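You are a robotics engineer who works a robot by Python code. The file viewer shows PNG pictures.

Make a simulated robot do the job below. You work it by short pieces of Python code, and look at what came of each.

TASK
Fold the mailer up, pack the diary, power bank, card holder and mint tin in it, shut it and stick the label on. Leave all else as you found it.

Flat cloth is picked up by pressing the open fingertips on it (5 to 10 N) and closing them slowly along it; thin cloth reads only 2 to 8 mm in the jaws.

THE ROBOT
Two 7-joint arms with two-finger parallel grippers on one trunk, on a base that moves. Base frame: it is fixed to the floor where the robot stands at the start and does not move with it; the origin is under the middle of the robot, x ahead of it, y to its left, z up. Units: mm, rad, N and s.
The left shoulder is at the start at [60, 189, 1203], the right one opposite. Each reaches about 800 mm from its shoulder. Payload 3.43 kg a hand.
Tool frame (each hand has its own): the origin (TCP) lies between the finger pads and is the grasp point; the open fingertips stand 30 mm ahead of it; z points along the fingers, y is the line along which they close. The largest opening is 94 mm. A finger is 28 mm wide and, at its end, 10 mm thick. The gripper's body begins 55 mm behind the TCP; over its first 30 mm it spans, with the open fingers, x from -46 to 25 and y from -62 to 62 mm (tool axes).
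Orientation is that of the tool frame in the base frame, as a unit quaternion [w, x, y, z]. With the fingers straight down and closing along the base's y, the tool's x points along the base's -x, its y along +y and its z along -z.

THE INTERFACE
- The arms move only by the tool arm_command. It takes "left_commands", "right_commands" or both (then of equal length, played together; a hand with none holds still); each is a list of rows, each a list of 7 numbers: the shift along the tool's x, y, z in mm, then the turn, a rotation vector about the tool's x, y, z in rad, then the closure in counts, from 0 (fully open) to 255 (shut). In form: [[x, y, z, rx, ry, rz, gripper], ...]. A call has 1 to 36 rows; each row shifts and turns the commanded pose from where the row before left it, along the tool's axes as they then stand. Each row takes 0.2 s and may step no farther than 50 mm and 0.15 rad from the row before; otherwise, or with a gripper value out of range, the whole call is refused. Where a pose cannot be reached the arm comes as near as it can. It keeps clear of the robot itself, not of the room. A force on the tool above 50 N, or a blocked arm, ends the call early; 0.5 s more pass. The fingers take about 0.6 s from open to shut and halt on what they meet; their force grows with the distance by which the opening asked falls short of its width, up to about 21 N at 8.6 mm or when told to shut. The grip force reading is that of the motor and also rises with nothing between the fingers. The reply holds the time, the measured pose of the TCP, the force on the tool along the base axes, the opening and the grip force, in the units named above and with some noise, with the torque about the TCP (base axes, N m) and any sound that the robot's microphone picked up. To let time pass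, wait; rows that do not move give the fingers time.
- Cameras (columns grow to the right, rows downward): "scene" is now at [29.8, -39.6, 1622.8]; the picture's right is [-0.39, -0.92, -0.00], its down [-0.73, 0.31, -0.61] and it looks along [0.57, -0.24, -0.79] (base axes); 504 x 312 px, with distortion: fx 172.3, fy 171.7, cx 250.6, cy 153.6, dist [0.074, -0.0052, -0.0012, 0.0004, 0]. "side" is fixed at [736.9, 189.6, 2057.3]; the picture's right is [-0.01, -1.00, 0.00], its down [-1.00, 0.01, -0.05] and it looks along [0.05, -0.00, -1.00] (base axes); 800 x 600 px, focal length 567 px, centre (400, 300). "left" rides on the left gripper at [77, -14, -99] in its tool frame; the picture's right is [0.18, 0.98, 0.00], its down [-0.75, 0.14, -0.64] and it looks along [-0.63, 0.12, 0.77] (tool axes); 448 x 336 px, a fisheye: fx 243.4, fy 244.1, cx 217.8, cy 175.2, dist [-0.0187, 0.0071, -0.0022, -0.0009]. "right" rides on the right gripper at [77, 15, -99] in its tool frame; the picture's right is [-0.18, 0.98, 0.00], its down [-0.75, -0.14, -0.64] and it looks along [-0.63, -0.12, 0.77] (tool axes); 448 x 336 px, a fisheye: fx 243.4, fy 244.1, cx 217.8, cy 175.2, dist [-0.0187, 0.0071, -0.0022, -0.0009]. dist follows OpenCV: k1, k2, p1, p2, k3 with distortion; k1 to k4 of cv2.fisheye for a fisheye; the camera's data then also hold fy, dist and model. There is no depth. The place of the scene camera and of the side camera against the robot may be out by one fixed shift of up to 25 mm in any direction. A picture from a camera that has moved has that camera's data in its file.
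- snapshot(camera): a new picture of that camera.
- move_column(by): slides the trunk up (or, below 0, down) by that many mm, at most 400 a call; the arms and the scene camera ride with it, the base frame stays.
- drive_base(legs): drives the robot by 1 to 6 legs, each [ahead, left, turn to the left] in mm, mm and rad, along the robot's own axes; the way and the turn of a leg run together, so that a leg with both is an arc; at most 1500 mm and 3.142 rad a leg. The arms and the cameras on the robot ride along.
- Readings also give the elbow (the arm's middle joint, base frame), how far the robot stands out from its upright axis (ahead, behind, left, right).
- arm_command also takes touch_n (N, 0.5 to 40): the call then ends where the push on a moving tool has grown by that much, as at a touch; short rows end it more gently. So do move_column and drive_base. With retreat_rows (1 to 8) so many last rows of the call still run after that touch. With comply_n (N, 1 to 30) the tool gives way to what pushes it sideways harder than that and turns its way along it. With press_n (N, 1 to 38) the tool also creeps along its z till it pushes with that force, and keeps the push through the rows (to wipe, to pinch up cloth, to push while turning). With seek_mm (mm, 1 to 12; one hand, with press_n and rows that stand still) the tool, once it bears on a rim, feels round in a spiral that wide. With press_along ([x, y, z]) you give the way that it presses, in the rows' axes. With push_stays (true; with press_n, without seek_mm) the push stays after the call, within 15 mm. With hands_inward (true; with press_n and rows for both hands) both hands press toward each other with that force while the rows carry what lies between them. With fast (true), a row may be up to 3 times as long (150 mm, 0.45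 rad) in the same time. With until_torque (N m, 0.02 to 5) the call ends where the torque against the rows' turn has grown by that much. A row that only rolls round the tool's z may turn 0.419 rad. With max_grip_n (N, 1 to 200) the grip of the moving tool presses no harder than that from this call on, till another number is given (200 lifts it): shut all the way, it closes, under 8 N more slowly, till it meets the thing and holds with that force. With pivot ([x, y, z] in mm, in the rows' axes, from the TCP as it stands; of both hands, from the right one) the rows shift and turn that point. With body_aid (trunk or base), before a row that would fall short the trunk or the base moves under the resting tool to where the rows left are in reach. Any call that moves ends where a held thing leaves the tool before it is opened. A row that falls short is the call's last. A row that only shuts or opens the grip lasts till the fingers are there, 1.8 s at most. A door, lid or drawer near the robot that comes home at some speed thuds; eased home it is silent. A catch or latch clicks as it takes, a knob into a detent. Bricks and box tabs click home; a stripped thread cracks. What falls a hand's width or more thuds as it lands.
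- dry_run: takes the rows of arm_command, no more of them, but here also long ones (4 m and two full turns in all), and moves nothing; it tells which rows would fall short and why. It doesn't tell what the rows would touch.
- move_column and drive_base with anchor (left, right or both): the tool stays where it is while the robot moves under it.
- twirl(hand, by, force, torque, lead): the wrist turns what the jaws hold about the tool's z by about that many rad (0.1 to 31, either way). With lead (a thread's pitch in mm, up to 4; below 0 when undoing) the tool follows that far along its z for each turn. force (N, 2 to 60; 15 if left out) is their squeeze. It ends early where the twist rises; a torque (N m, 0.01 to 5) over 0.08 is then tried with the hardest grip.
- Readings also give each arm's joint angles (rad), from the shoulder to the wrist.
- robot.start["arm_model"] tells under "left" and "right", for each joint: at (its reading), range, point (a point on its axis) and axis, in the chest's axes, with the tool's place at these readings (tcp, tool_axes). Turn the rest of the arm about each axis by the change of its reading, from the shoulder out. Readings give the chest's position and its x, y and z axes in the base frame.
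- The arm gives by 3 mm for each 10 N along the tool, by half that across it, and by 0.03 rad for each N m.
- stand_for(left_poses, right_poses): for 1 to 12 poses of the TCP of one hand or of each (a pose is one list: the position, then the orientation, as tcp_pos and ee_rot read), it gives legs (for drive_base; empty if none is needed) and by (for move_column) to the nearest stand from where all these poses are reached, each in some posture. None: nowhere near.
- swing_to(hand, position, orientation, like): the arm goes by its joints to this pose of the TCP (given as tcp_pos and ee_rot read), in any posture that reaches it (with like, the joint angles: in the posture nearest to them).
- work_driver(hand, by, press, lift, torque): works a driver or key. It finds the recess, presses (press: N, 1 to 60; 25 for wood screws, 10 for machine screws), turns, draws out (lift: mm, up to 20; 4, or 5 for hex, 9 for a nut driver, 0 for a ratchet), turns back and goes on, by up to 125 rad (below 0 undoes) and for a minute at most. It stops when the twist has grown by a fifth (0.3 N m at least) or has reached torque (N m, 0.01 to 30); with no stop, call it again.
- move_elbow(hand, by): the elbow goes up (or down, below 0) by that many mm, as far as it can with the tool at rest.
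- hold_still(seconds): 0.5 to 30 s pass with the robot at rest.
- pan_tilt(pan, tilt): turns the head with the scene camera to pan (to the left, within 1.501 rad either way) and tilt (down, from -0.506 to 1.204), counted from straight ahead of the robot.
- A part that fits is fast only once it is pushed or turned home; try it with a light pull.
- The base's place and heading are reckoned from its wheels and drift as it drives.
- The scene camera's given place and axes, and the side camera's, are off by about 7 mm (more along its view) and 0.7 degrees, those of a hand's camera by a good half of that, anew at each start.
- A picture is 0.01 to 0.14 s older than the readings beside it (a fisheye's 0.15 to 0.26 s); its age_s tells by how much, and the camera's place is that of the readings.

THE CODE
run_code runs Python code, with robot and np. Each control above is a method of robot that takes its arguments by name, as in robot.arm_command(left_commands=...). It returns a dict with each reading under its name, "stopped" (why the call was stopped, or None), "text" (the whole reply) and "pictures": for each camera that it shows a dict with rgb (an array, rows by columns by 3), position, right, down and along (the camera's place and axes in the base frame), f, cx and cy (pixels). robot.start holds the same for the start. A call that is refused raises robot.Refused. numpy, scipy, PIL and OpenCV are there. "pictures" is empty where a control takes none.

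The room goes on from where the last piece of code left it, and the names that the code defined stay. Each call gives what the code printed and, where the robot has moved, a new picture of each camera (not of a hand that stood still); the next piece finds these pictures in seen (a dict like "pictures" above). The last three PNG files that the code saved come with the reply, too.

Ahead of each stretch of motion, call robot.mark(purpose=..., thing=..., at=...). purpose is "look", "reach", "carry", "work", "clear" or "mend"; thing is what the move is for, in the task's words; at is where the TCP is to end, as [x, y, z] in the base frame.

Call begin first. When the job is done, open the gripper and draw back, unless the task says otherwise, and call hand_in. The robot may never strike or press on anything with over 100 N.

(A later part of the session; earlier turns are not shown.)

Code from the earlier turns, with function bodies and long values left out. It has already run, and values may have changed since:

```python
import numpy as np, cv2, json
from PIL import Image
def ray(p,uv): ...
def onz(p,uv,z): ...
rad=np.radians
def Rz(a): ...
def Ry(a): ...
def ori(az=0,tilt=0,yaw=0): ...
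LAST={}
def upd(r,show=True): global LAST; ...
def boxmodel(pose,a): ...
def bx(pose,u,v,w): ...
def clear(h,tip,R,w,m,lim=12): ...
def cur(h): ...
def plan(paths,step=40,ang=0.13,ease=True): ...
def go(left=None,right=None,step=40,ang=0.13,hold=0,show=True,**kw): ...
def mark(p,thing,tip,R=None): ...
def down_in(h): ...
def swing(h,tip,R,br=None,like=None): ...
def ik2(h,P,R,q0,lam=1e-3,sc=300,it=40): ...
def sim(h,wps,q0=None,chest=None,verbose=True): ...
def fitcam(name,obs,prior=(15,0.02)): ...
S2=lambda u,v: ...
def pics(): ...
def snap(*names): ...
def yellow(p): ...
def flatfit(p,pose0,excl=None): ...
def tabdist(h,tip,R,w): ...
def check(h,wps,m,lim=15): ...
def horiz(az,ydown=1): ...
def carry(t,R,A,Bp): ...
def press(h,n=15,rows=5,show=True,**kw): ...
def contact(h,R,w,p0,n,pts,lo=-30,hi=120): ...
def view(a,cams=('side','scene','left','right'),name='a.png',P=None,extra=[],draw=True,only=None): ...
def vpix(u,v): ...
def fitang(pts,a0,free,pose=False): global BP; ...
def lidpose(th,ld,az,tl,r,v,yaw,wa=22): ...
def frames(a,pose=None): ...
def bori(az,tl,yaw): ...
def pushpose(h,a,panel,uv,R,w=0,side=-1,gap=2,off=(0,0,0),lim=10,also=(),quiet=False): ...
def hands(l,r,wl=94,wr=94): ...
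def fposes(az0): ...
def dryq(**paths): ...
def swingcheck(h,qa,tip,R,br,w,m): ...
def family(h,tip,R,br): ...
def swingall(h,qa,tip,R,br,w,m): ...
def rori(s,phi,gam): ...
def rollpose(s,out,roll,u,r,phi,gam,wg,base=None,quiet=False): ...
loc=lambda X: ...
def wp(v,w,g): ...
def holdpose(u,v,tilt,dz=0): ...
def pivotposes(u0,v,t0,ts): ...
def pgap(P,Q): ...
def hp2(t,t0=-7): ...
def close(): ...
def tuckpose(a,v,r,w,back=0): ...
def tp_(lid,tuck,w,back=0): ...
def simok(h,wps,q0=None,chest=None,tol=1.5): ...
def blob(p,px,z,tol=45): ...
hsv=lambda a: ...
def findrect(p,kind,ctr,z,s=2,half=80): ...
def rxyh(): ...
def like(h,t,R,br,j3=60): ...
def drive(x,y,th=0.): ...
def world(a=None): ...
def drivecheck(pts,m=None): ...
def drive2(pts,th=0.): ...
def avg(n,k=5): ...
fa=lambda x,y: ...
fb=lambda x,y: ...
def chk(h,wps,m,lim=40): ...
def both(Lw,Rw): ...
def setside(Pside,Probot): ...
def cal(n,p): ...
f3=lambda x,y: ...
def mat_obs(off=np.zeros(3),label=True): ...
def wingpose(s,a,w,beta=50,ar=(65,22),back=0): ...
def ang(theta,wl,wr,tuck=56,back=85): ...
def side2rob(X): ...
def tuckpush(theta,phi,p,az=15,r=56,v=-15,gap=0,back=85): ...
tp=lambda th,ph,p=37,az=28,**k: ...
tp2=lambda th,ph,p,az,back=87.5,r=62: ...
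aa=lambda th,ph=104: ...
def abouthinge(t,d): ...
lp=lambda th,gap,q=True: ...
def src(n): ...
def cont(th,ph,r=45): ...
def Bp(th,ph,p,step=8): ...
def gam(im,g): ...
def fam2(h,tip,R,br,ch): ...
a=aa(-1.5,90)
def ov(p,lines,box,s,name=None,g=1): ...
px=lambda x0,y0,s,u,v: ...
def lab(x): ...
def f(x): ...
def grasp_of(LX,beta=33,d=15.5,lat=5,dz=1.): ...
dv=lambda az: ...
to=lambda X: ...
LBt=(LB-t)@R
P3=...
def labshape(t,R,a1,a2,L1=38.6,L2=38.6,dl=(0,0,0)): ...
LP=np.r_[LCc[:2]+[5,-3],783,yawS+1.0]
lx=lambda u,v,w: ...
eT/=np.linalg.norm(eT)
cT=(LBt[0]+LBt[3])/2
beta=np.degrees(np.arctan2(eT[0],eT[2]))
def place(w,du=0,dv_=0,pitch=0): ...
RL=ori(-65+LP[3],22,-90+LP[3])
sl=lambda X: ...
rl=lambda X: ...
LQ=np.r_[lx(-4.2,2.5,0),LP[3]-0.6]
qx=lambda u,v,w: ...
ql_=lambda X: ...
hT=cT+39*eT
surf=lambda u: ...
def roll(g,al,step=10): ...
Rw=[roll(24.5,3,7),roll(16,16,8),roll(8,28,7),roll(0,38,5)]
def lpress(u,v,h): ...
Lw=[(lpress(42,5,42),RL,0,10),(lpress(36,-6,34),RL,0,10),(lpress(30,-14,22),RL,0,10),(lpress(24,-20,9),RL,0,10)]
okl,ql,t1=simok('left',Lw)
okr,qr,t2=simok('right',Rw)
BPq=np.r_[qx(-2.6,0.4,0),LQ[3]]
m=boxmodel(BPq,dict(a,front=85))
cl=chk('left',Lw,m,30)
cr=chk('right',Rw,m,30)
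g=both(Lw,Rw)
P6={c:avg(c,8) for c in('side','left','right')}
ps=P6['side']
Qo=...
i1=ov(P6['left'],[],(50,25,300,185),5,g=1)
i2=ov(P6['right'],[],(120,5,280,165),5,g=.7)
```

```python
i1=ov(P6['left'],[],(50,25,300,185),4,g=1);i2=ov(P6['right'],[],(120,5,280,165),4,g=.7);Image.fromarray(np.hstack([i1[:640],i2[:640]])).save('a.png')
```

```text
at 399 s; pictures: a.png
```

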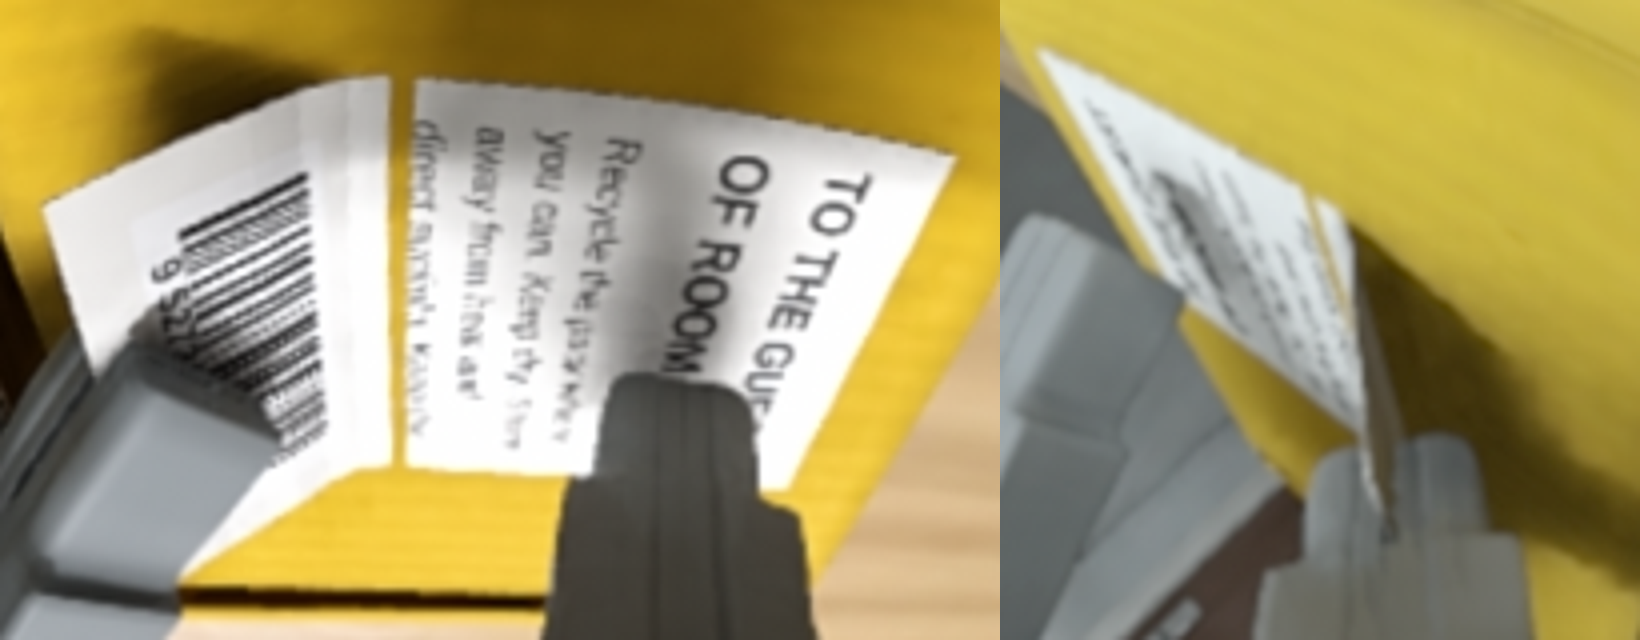

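```python
def pressdown(n=7,k=4,stay=False,first=0):
    t,R=cur('left');d=R.T@np.array([0,0,-1.])
    rows=[[float(x) for x in first*d]+[0,0,0,255]]+[[0,0,0,0,0,0,255]]*k
    kw={'push_stays':True} if stay else {}
    r=upd(robot.arm_command(left_commands=rows,press_n=n,press_along=[float(x) for x in d],**kw));print(ql_(cur('left')[0]),LAST.get('left_mean force'));return r
mark('work','label (press it onto the lid)',lpress(24,-20,0),RL)
go(left=[(lpress(24,-20,1),RL,0,8)],show=False);print(LAST['left_force'])
r=pressdown(7,4,True)
print([l for l in r['text'].split('\n') if 'press' in l or 'sound' in l.lower()])
P=view(a,draw=False)
```

```text
[0.1, -0.2, -0.6]
t 401.0 stopped: None
left tip [582.6 710.2 859.8] dir [0.19, -0.32, -0.93] F [-2.0, 2.3, 7.8] T [0.09, 0.08, -0.01] w 0.0 gf 16.3 q [-23, 60, 18, 69, -139, -20, 80]
right tip [516.1 720.7 869. ] dir [0.58, 0.64, -0.51] F [1.5, -1.9, -1.1] T [-0.11, 0.05, -0.25] w 0.4 gf 21.5 q [3, 39, 64, 77, -49, -60, -66]
  > left joints allow a turn about the tool's z of: [4.712, -1.571]
  > stops so far: 2, the hardest at 74 N
[ 28.5 -32.6  76.8] [-1.36, 0.84, 5.78]
['left_still pressing with: 7']
at 401 s; pictures: scene, left, side, a.png
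```

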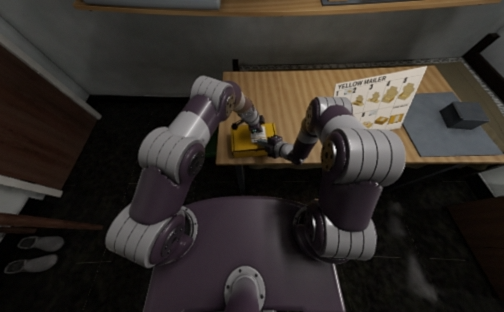

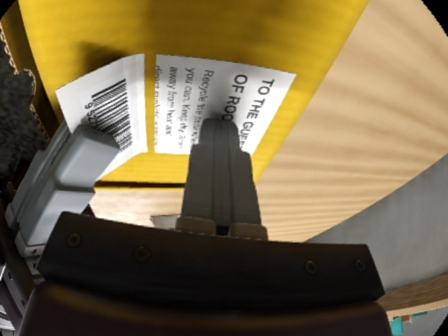

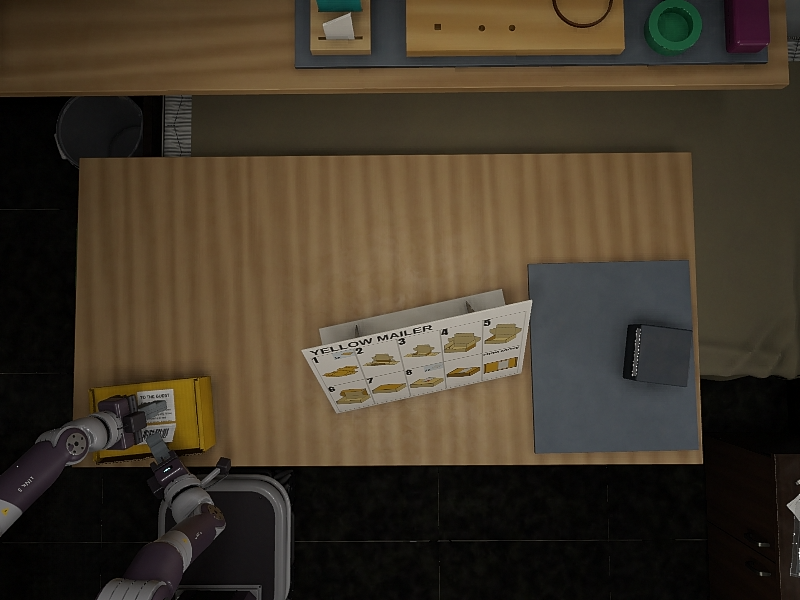

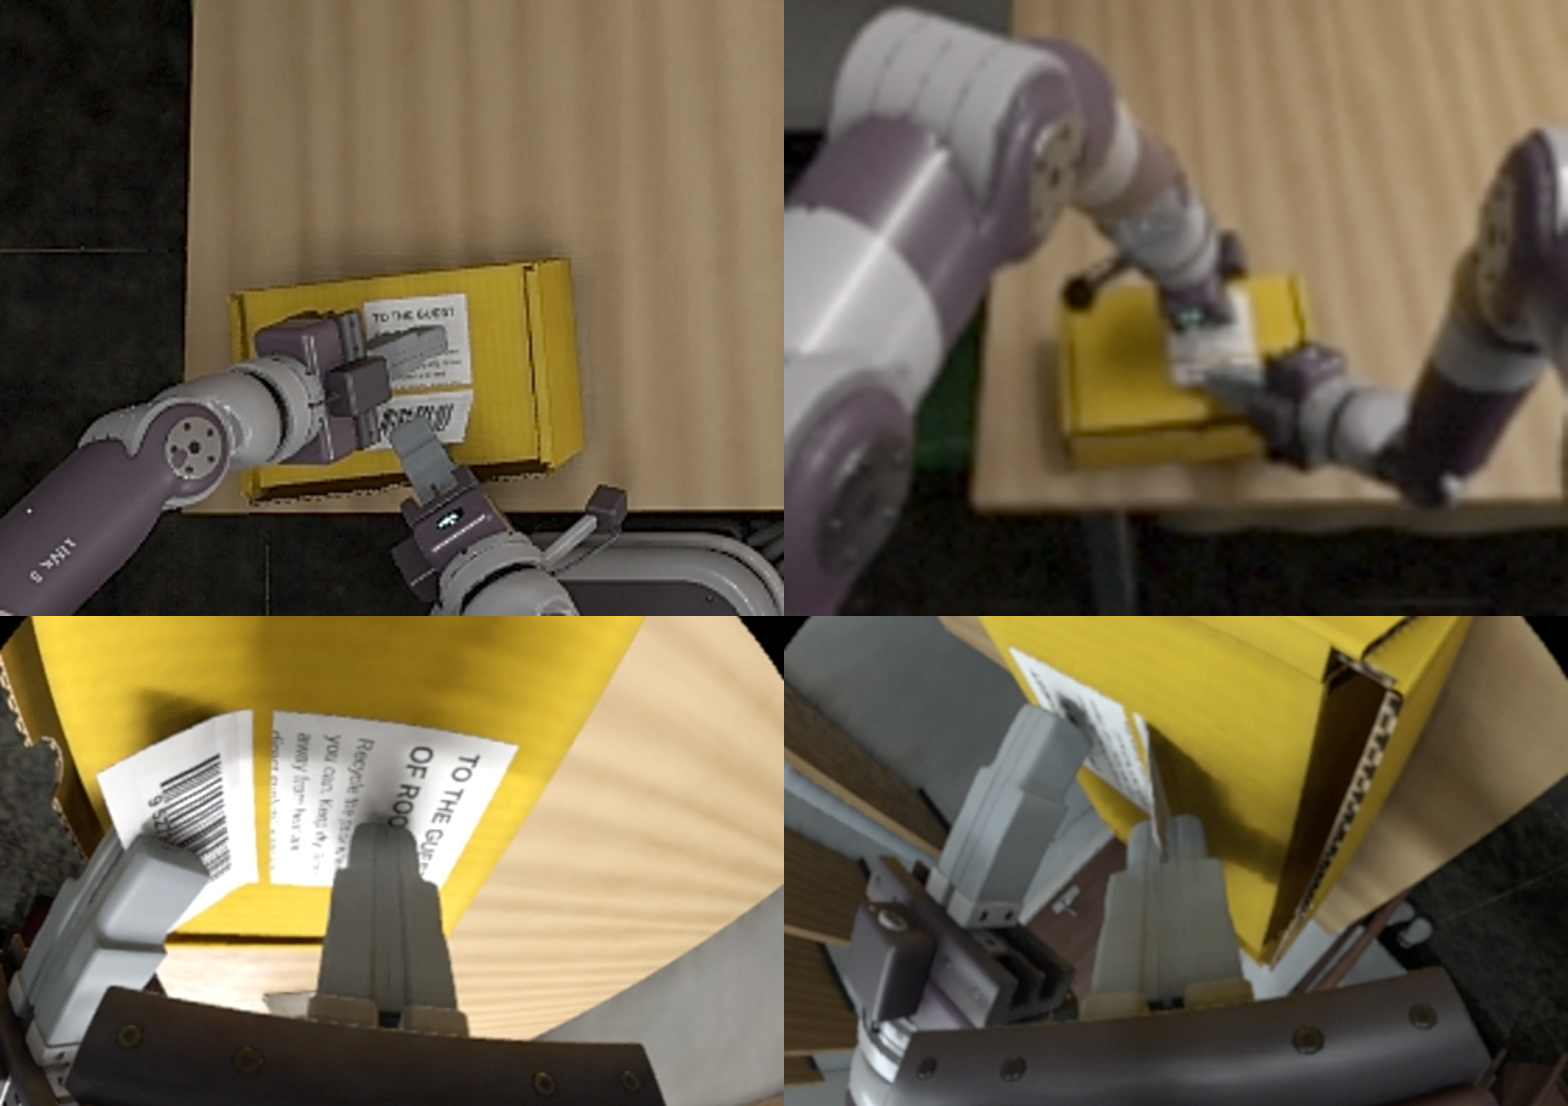

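```python
t,R=cur('right');e_=R@eT;up=-R[:,1]
t1=t+4.5*up;t2=t1-30*e_+1*up;t3=t2-45*R[:,2]+[-8,-8,4];t4=qx(-150,-105,150)
R4=ori(25,58,115)
Rw=[(t1,R,11,2.3),(t1-2*e_,R,12,2),(t2,R,13,10),(t3,R,40,24),(t4,R4,90,28)]
ok,q,t_=simok('right',Rw);print(t_);cr=chk('right',Rw,m,30);g=both([cur('left')+(0,)]*5,Rw)
if ok and cr>=2 and g>15:
    mark('clear','label',t4,R4)
    r=go(right=Rw)
    P=view(a,draw=False)
```

```text
[519, 721, 873] [2, 40, 63, 76, -50, -59, -65] miss 0 margin 31 minj6 59
   [517, 721, 874] [2, 39, 63, 77, -50, -59, -65] miss 0 margin 32 minj6 59
   [496, 719, 892] [2, 33, 66, 83, -49, -61, -67] miss 0 margin 29 minj6 60
   [462, 682, 919] [11, 25, 68, 92, -57, -62, -71] miss 0 margin 27 minj6 61
   [412, 620, 933] [18, 9, 82, 105, -38, -70, -101] miss 0 margin 13 minj6 63

  right {'front': (24, 'fin+', [510, 720, 880]), 'lid': (4, 'tip+', [519, 721, 873]), 'tuck': (17, 'fin+', [517, 721, 874])}
  hands 25
t 404.1 stopped: None
left tip [582.5 710.2 859.6] dir [0.2, -0.32, -0.93] F [-1.9, 0.2, 7.5] T [0.05, 0.09, -0.03] w 0.0 gf 16.3 q [-23, 60, 18, 69, -139, -20, 80]
right tip [414.4 624.1 934.2] dir [0.76, 0.37, -0.53] F [-0.3, -0.5, -0.2] T [0.02, -0.03, -0.01] w 89.9 gf 0.1 q [19, 9, 82, 105, -39, -70, -101]
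  > right hand out of reach, approached as far as the arm can: row 13 (row 13: the arm would meet the robot's body; short by 4.0 mm and 0.017 rad)
  > right joints allow a turn about the tool's z of: [4.887, -1.222]
  > stops so far: 2, the hardest at 74 N
at 404 s; pictures: scene, right, side, a.png
```

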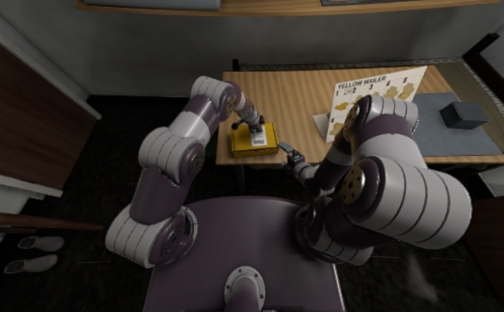

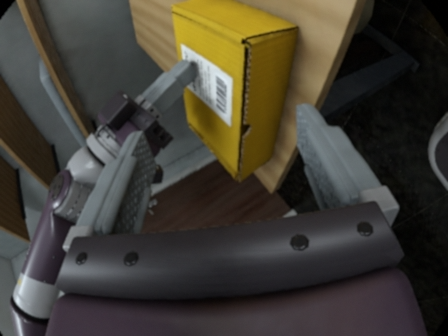

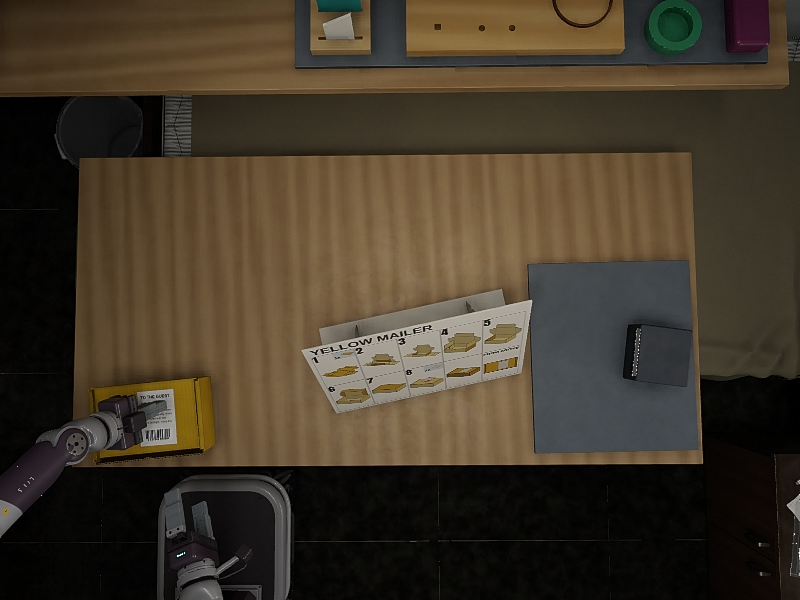

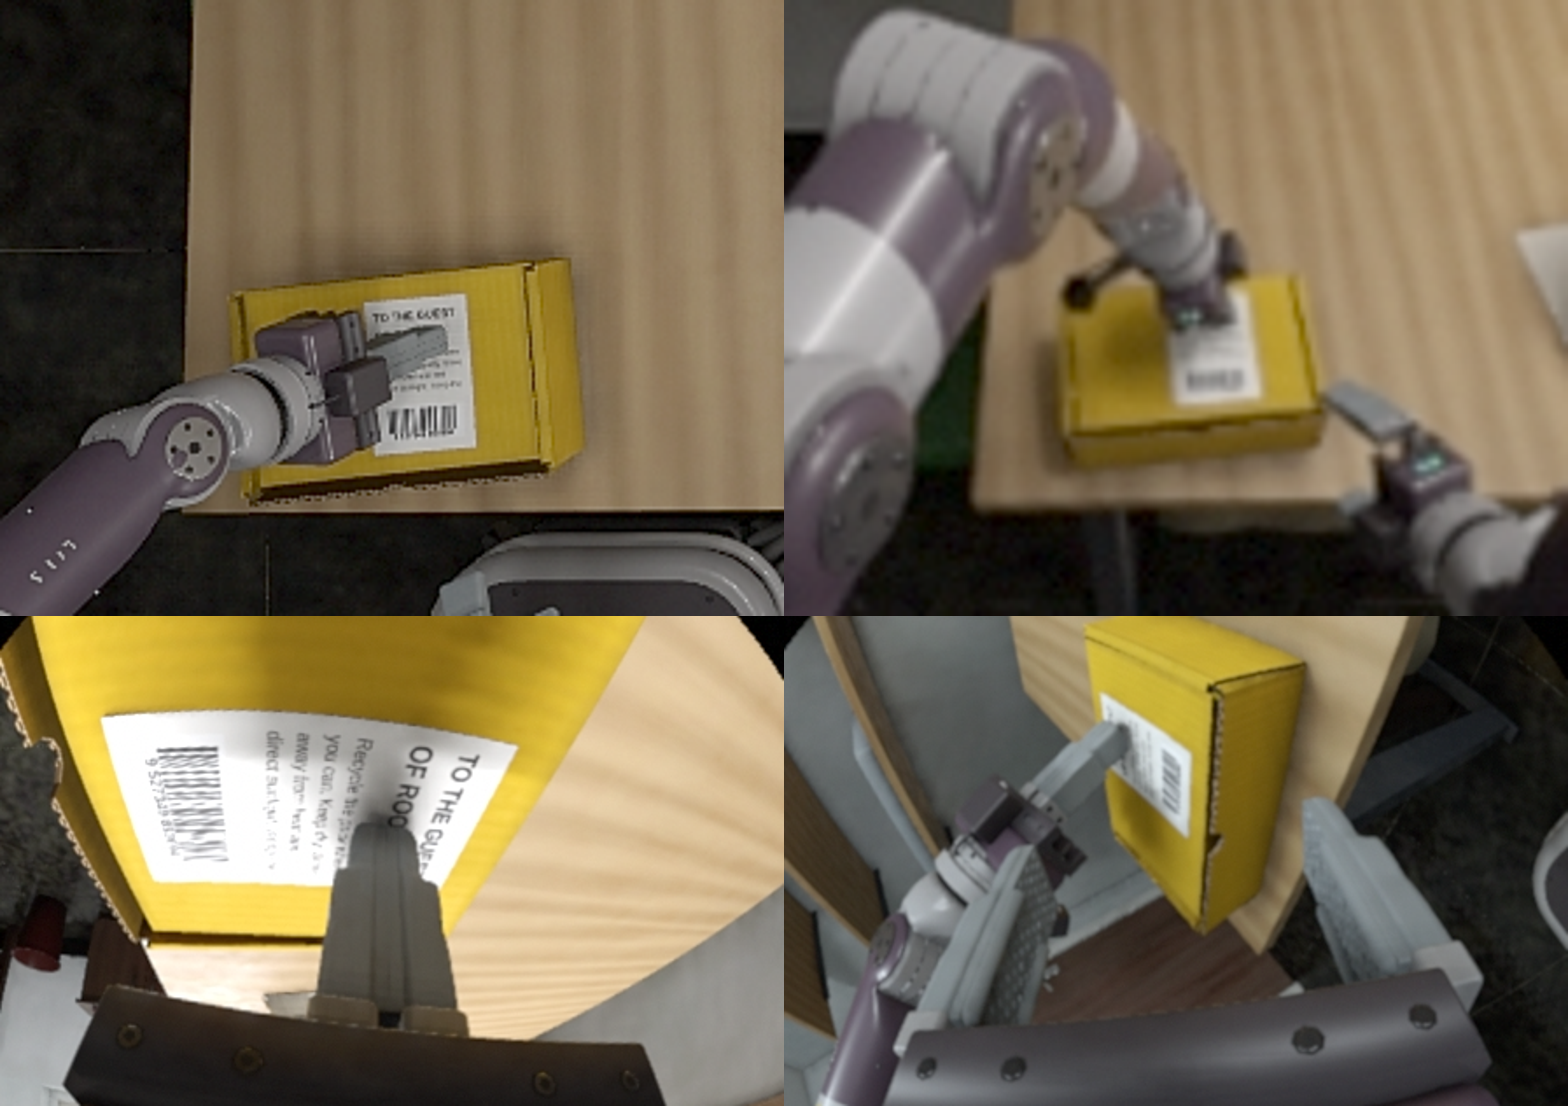

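```python
mark('work','label (press it down)',lpress(-44,-20,0),RL)
r=pressdown(12,4)
if not r['stopped']:
    Lw=[(lpress(18,-20,13),RL,0,8),(lpress(-38,-20,13),RL,0,22),(lpress(-44,-20,4),RL,0,8)]
    ok,q,t_=simok('left',Lw);print(t_);g=both(Lw,[cur('right')+(90,)]*3)
    if ok and g>25:
        r=go(left=Lw);print(ql_(cur('left')[0]))
        r=pressdown(11,6,True)
        P=view(a,draw=False)
```

```text
t 405.2 stopped: None
left tip [582.5 710.1 859.5] dir [0.2, -0.32, -0.93] F [-1.7, 0.9, 13.8] T [0.1, 0.06, -0.01] w 0.0 gf 16.2 q [-23, 60, 18, 68, -138, -20, 80]
right tip [414.1 624.2 934.4] dir [0.76, 0.37, -0.53] F [-0.1, 0.2, -0.8] T [-0.01, -0.02, -0.01] w 89.9 gf 0.0 q [19, 9, 82, 105, -39, -70, -101]
  > left joints allow a turn about the tool's z of: [4.712, -1.571]
  > stops so far: 2, the hardest at 74 N
[ 28.4 -32.6  76.5] [-1.8, 0.58, 10.8]
   [576, 710, 874] [-22, 57, 19, 72, -138, -19, 79] miss 0 margin 26 minj6 19
   [520, 704, 872] [-25, 44, 35, 75, -120, -14, 64] miss 0 margin 29 minj6 14
   [514, 704, 863] [-26, 43, 39, 73, -117, -13, 61] miss 0 margin 46 minj6 13

  hands 43
t 407.1 stopped: None
left tip [515.7 703.9 858.5] dir [0.19, -0.32, -0.93] F [1.4, 0.2, 2.0] T [0.01, -0.03, 0.0] w 0.0 gf 15.8 q [-27, 44, 37, 74, -116, -13, 61]
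right tip [413.  623.2 933.1] dir [0.76, 0.37, -0.53] F [0.5, -0.3, 0.2] T [-0.01, -0.03, 0.0] w 89.9 gf 0.1 q [19, 9, 82, 105, -39, -70, -101]
  > left joints allow a turn about the tool's z of: [4.712, -2.443]
  > stops so far: 2, the hardest at 74 N
[-38.7 -32.2  75.5]
t 408.7 stopped: None
left tip [514.4 703.6 857.8] dir [0.19, -0.32, -0.93] F [0.6, 0.0, 12.0] T [0.03, -0.01, 0.02] w 0.0 gf 16.4 q [-27, 45, 37, 73, -116, -13, 60]
right tip [412.7 623.2 933.2] dir [0.76, 0.37, -0.53] F [0.1, 1.1, -0.3] T [-0.01, 0.01, -0.03] w 89.9 gf 0.1 q [19, 9, 82, 105, -39, -70, -101]
  > left joints allow a turn about the tool's z of: [4.712, -2.443]
  > stops so far: 2, the hardest at 74 N
[-40.1 -32.4  74.8] [1.29, -0.48, 9.55]
at 409 s; pictures: scene, left, side, a.png
```

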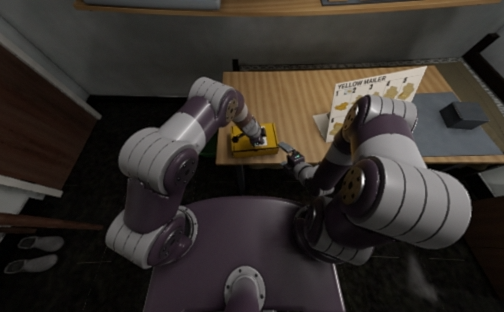

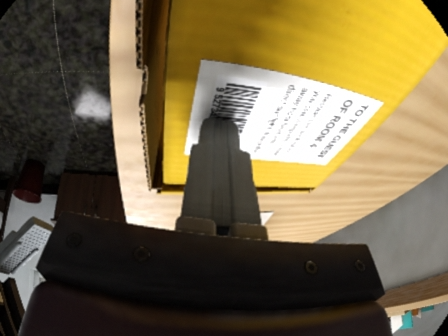

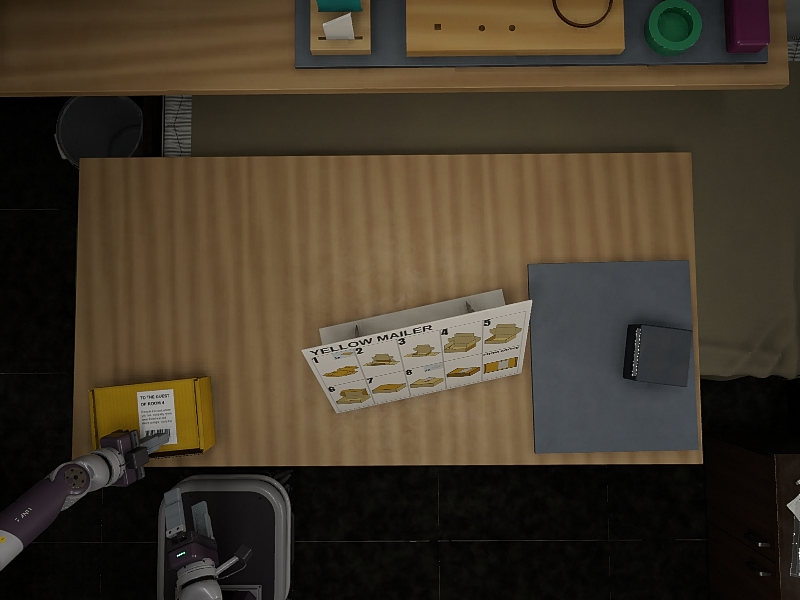

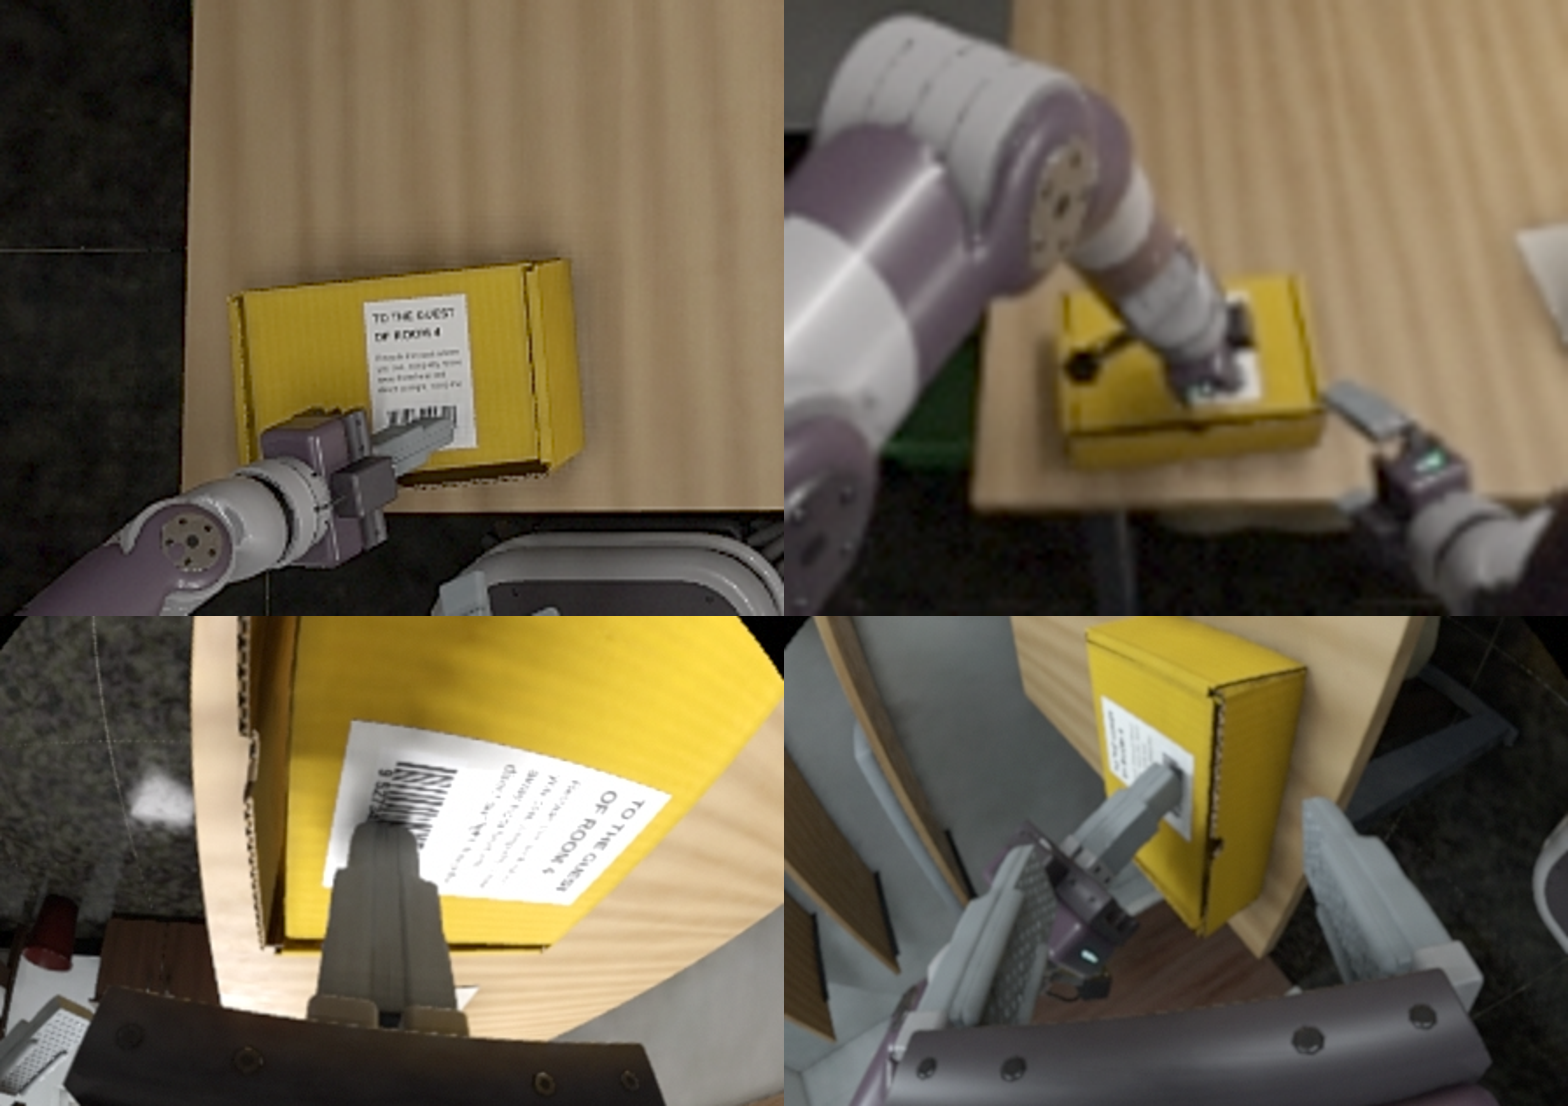

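```python
def stroke(dist,n=5,stepmm=7,stay=True):
    t,R=cur('left');d=R.T@np.array([0,0,-1.]);k=int(np.ceil(dist/stepmm));s_=R.T@(Rz(LQ[3])@np.array([1,0,.033]))*dist/k
    r=upd(robot.arm_command(left_commands=[[float(x) for x in s_]+[0,0,0,255]]*k,press_n=n,press_along=[float(x) for x in d],**({'push_stays':True} if stay else {})));print(ql_(cur('left')[0]));return r
S0=avg('side',6);mark('work','label (smooth it down)',lpress(48,-20,0),RL)
r=stroke(14)
S1=avg('side',6)
Image.fromarray(np.hstack([ov(S,[],(80,365,230,475),6,g=.7) for S in(S0,S1)])).save('a.png')
def shift(A_,B_,box):
    f=lambda S:cv2.cvtColor(S['rgb'][box[1]:box[3],box[0]:box[2]],cv2.COLOR_RGB2GRAY).astype(np.float32)
    w=np.eye(2,3,dtype=np.float32);_,w=cv2.findTransformECC(f(A_),f(B_),w,cv2.MOTION_TRANSLATION);return np.round(w[:,2]*2.12,1)
print('box',shift(S0,S1,(185,368,222,410)),'label',shift(S0,S1,(150,385,180,408)))
```

```text
t 409.5 stopped: None
left tip [528.2 705.  857.8] dir [0.18, -0.32, -0.93] F [-2.2, -0.1, 5.8] T [0.03, 0.08, 0.0] w 0.0 gf 16.4 q [-26, 49, 31, 74, -121, -15, 64]
right tip [412.8 623.3 933.2] dir [0.76, 0.37, -0.53] F [-0.4, 0.1, -0.2] T [0.02, 0.02, -0.02] w 89.9 gf 0.1 q [19, 9, 82, 105, -39, -70, -101]
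  > left joints allow a turn about the tool's z of: [4.712, -2.269]
  > stops so far: 2, the hardest at 74 N
[-26.2 -32.4  74.8]
box [ -2.  -11.3] label [-0.8  6.1]
at 410 s; pictures: scene, left, side, a.png
```

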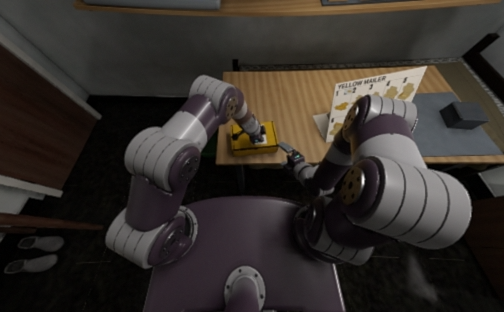

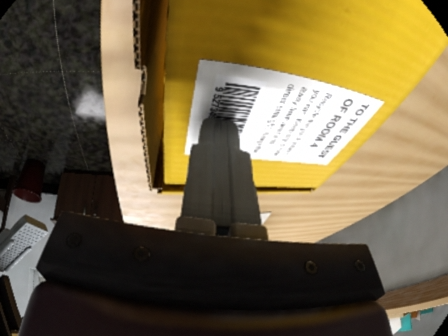

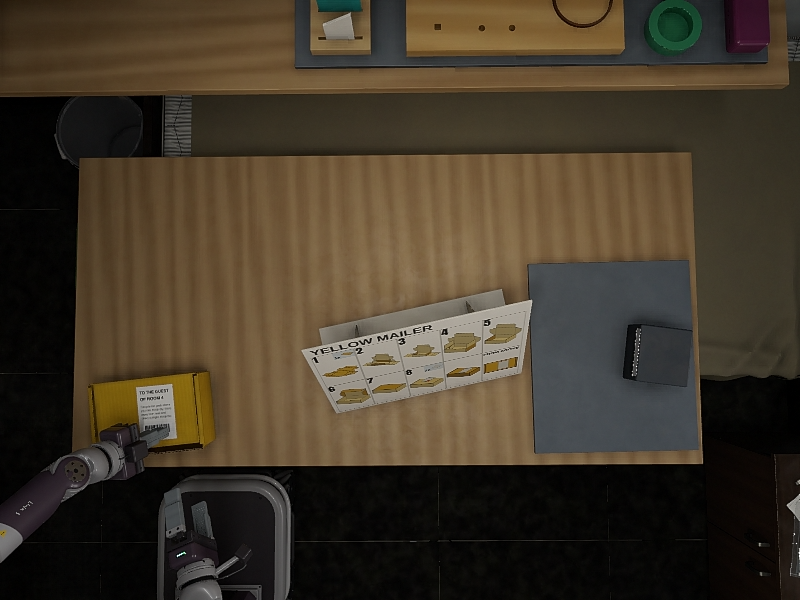

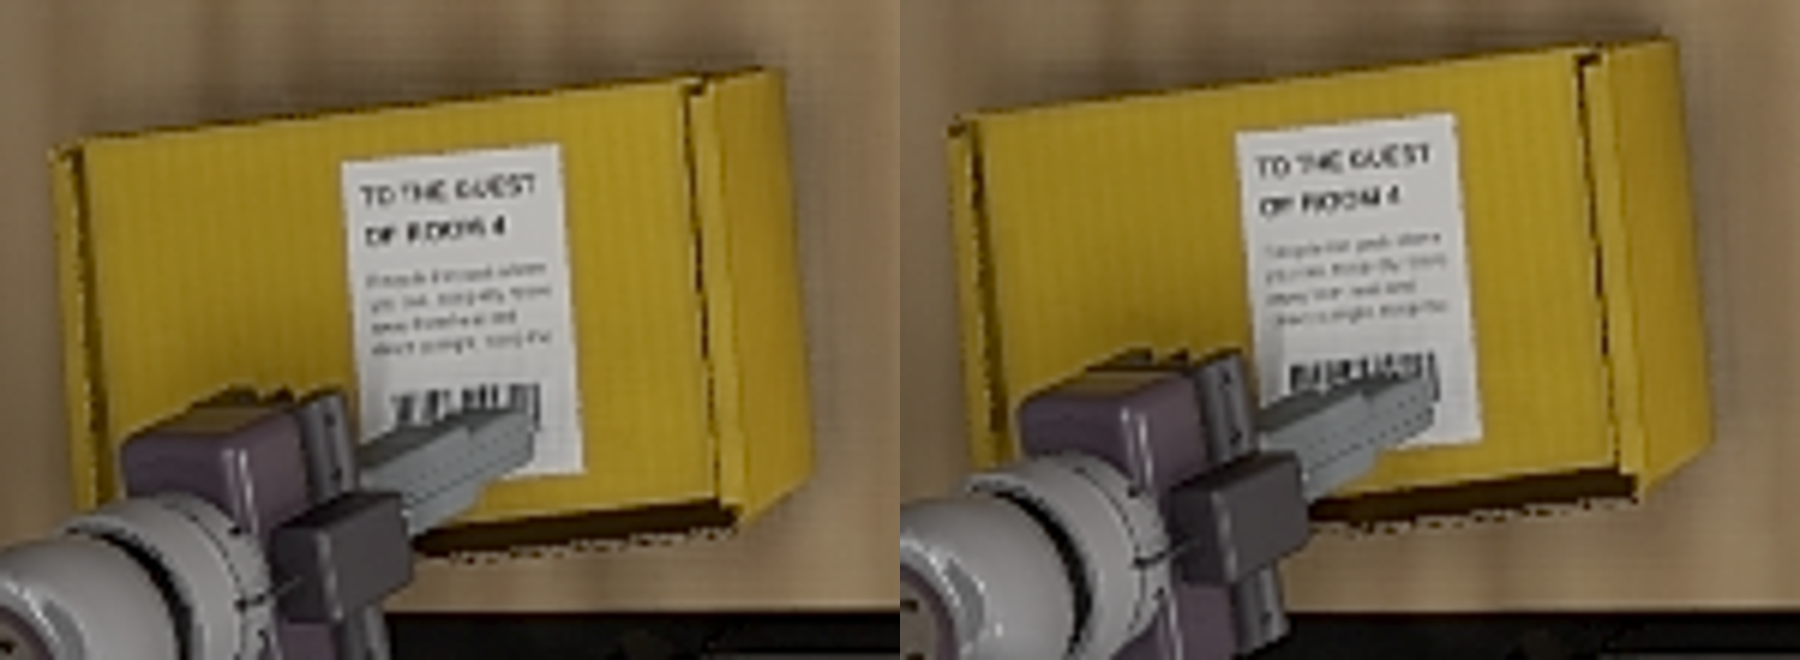

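```python
p=P3['right'];im=cv2.cvtColor(p['rgb'],cv2.COLOR_RGB2GRAY).astype(float)
pts=[]
for v in range(1,104,3):
    x0=int(np.interp(v,[0,36,59,80,116],[229,214,205,206,211]));seg=im[v,x0-4:x0+5];i=seg.argmax();w=np.clip(seg[max(i-1,0):i+2]-np.sort(seg)[-4],0,None);pts.append((x0-4+max(i-1,0)+(w*np.arange(len(w))).sum()/max(w.sum(),1e-6),v))
pts=np.array(pts);D=ray(p,pts)
# meet the rays with the upright plane through the label's near long edge
Rr0=ori(-48,90,42);t0=np.array([559.8,-129.1,954.8]);Q=LBt@Rr0.T+t0;e=(Q[1]-Q[0])/np.linalg.norm(Q[1]-Q[0]);nf=(Q[3]-Q[0])/np.linalg.norm(Q[3]-Q[0]);o=np.array(p['position'])
X=o+D*(((Q[0]-o)@nf)/(D@nf))[:,None];sx=(X-Q[0])@e;sz=X[:,2]-Q[0][2]
print(np.round(np.c_[sx,sz][::-1],1).tolist())
import matplotlib;matplotlib.use('Agg');import matplotlib.pyplot as plt
plt.figure(figsize=(10,4));plt.plot(sx,sz,'.-');plt.axis('equal');plt.grid();plt.savefig('a.png')
```

```text
[[11.8, -1.1], [13.4, -1.2], [15.2, -1.1], [16.9, -1.1], [18.6, -1.2], [20.4, -1.2], [22.2, -1.1], [24.1, -1.1], [26.0, -1.1], [27.9, -1.0], [29.9, -0.9], [31.9, -0.8], [34.0, -0.7], [36.1, -0.9], [38.2, -1.1], [40.2, -1.6], [42.3, -2.1], [44.4, -2.9], [46.6, -3.4], [48.7, -4.4], [50.8, -5.5], [53.1, -6.5], [55.4, -7.4], [57.9, -7.9], [60.3, -8.9], [62.9, -9.8], [65.6, -10.5], [68.3, -11.3], [71.0, -12.5], [73.9, -13.3], [76.8, -14.4], [79.8, -15.7], [82.9, -16.9], [86.2, -17.8], [89.4, -19.6]]
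Traceback (most recent call last):
  File "code201", line 10, in <module>
    import matplotlib;matplotlib.use('Agg');import matplotlib.pyplot as plt
    ^^^^^^^^^^^^^^^^^
ModuleNotFoundError: No module named 'matplotlib'
at 410 s; pictures: none, as the robot has not moved
```

```python
t,R=cur('left')
Lw=[(t+[0,4,32],R,0,16),(t+[-30,70,95],R,50,32),(np.array([450,860,985.]),ori(-50,28,-75),92,36)]
ok,q,t_=simok('left',Lw);print(t_);g=both(Lw,[cur('right')+(90,)]*3)
if ok and g>25:
    mark('clear','mailer',Lw[-1][0],Lw[-1][1])
    r=go(left=Lw,hold=4)
    P7={c:avg(c,8) for c in('side','left','right','scene')}
    i1=ov(P7['side'],[],(75,355,230,475),6,g=.7);i2=ov(P7['right'],[],(150,0,320,200),3.6,g=.7)
    Image.fromarray(np.hstack([i1[:720],i2[:720]])).save('a.png');ov(P7['left'],[],(0,0,448,260),3,'b.png')
```

```text
[528, 709, 890] [-24, 45, 28, 80, -125, -16, 69] miss 0 margin 39 minj6 15
   [498, 775, 953] [-17, 26, 34, 94, -124, -18, 61] miss 0 margin 39 minj6 16
   [450, 860, 985] [-3, -4, 60, 99, -102, -21, 34] miss 0 margin 14 minj6 18

  hands 50
t 412.4 stopped: None
left tip [448.6 861.  982.3] dir [0.31, -0.36, -0.88] F [-1.0, 0.9, -0.6] T [-0.02, 0.01, -0.02] w 92.0 gf 0.1 q [-4, -4, 60, 99, -101, -20, 33]
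right tip [413.4 625.2 932.7] dir [0.76, 0.37, -0.53] F [-0.1, -0.8, 0.2] T [-0.02, 0.01, 0.02] w 89.9 gf 0.0 q [19, 8, 81, 106, -39, -70, -100]
  > left joints allow a turn about the tool's z of: [3.84, -3.142]
  > stops so far: 2, the hardest at 74 N
at 412 s; pictures: scene, left, side, a.png, b.png
```

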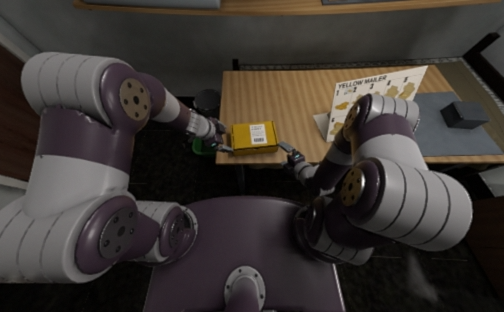

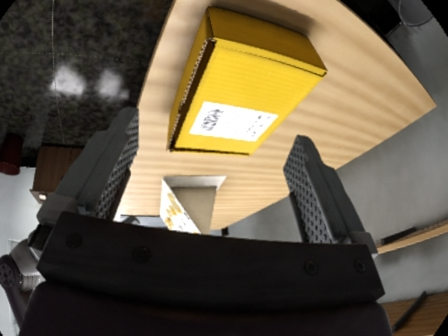

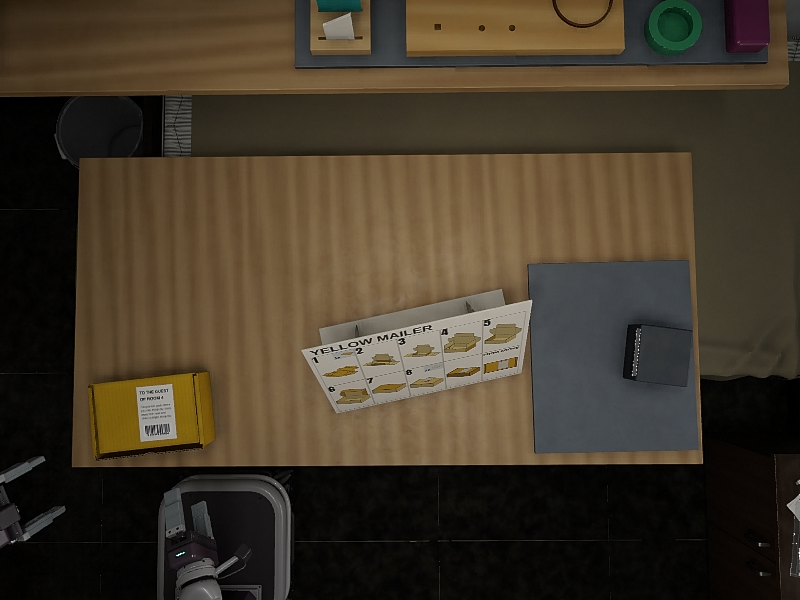

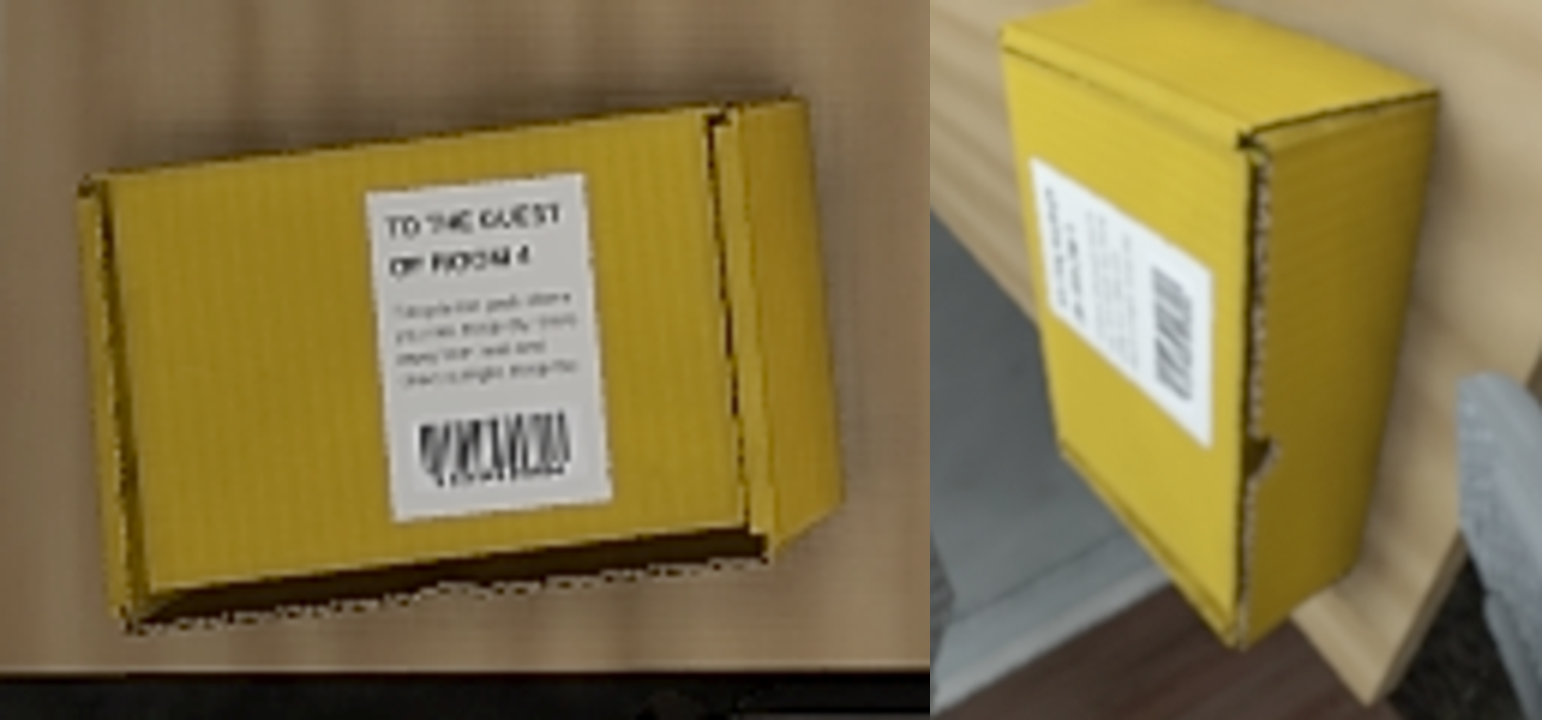

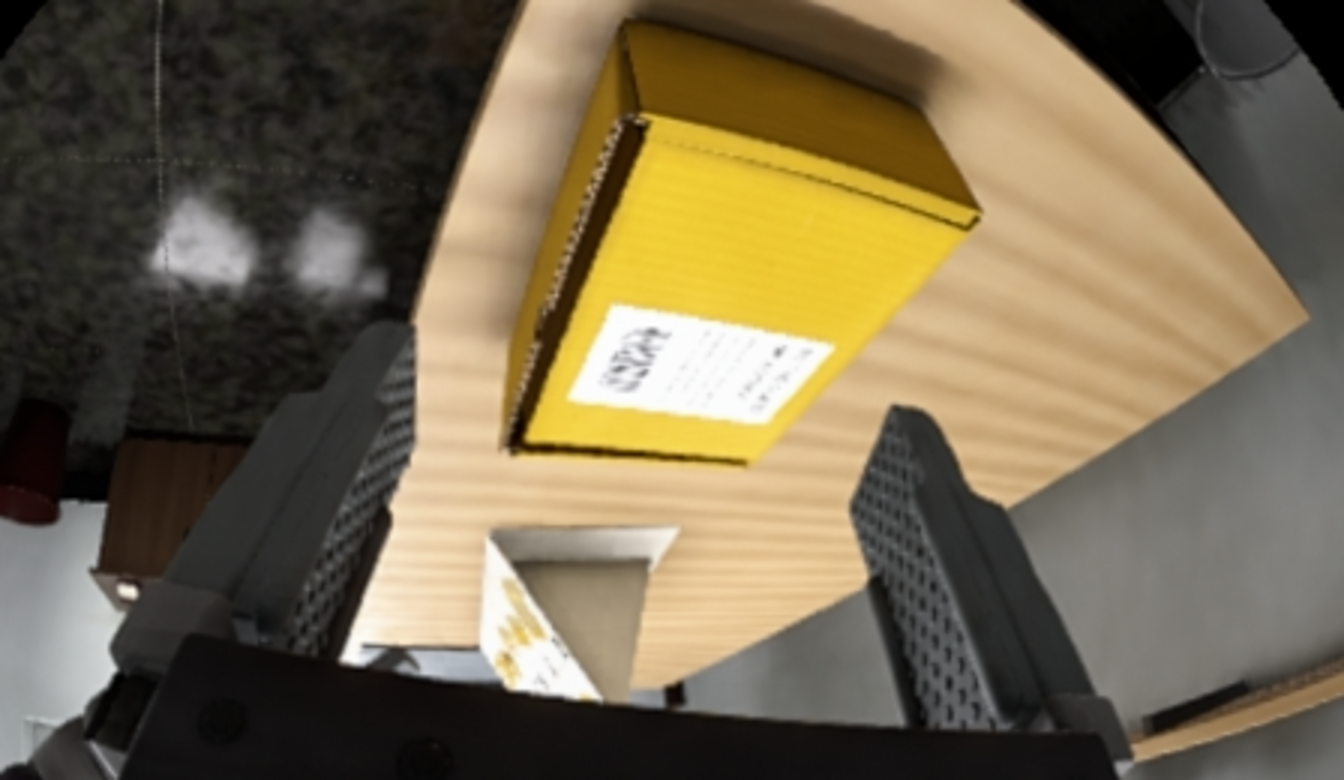

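```python
robot.hold_still(seconds=4)
S2=avg('side',8);Rr2=avg('right',6)
print('box moved',shift(P7['side'],S2,(80,360,225,465)),'hand view diff',np.abs(Rr2['rgb'][0:180,160:310].astype(float)-P7['right']['rgb'][0:180,160:310]).mean())
S_=robot.start['pictures']['side']
print('card',shift(S_,S2,(310,295,525,400)),'dispenser',shift(S_,S2,(680,322,700,392)),'mat',shift(S_,S2,(520,255,560,290)))
Image.fromarray(np.hstack([gam(S_['rgb'],.75),gam(S2['rgb'],.75)])).save('a.png')
ps=S2;C=[onz(ps,np.array([px(75,355,6,u,v)]),z)[0] for u,v,z in[(708,112,856.5),(110,182,856.5),(150,590,852.5),(748,522,852.5),(365,194,856),(583,173,856),(612,498,853),(393,521,853)]];C=np.array(C)
ev=(C[1]-C[0]+C[2]-C[3]);yw=np.degrees(np.arctan2(ev[1],ev[0]))-90;print(np.round((C[4:]-C[:4].mean(0))@Rz(yw),1))
```

```text
box moved [ 0. -0.] hand view diff 1.3086913580246913
card [-0.2 -0.4] dispenser [-0.2 -0.2] mat [-0. -0.]
[[ 56.9  16.7   1.5]
 [ 55.5 -59.6   1.5]
 [-57.9 -58.1  -1.5]
 [-57.1  18.4  -1.5]]
at 416 s; pictures: scene, side, a.png
```

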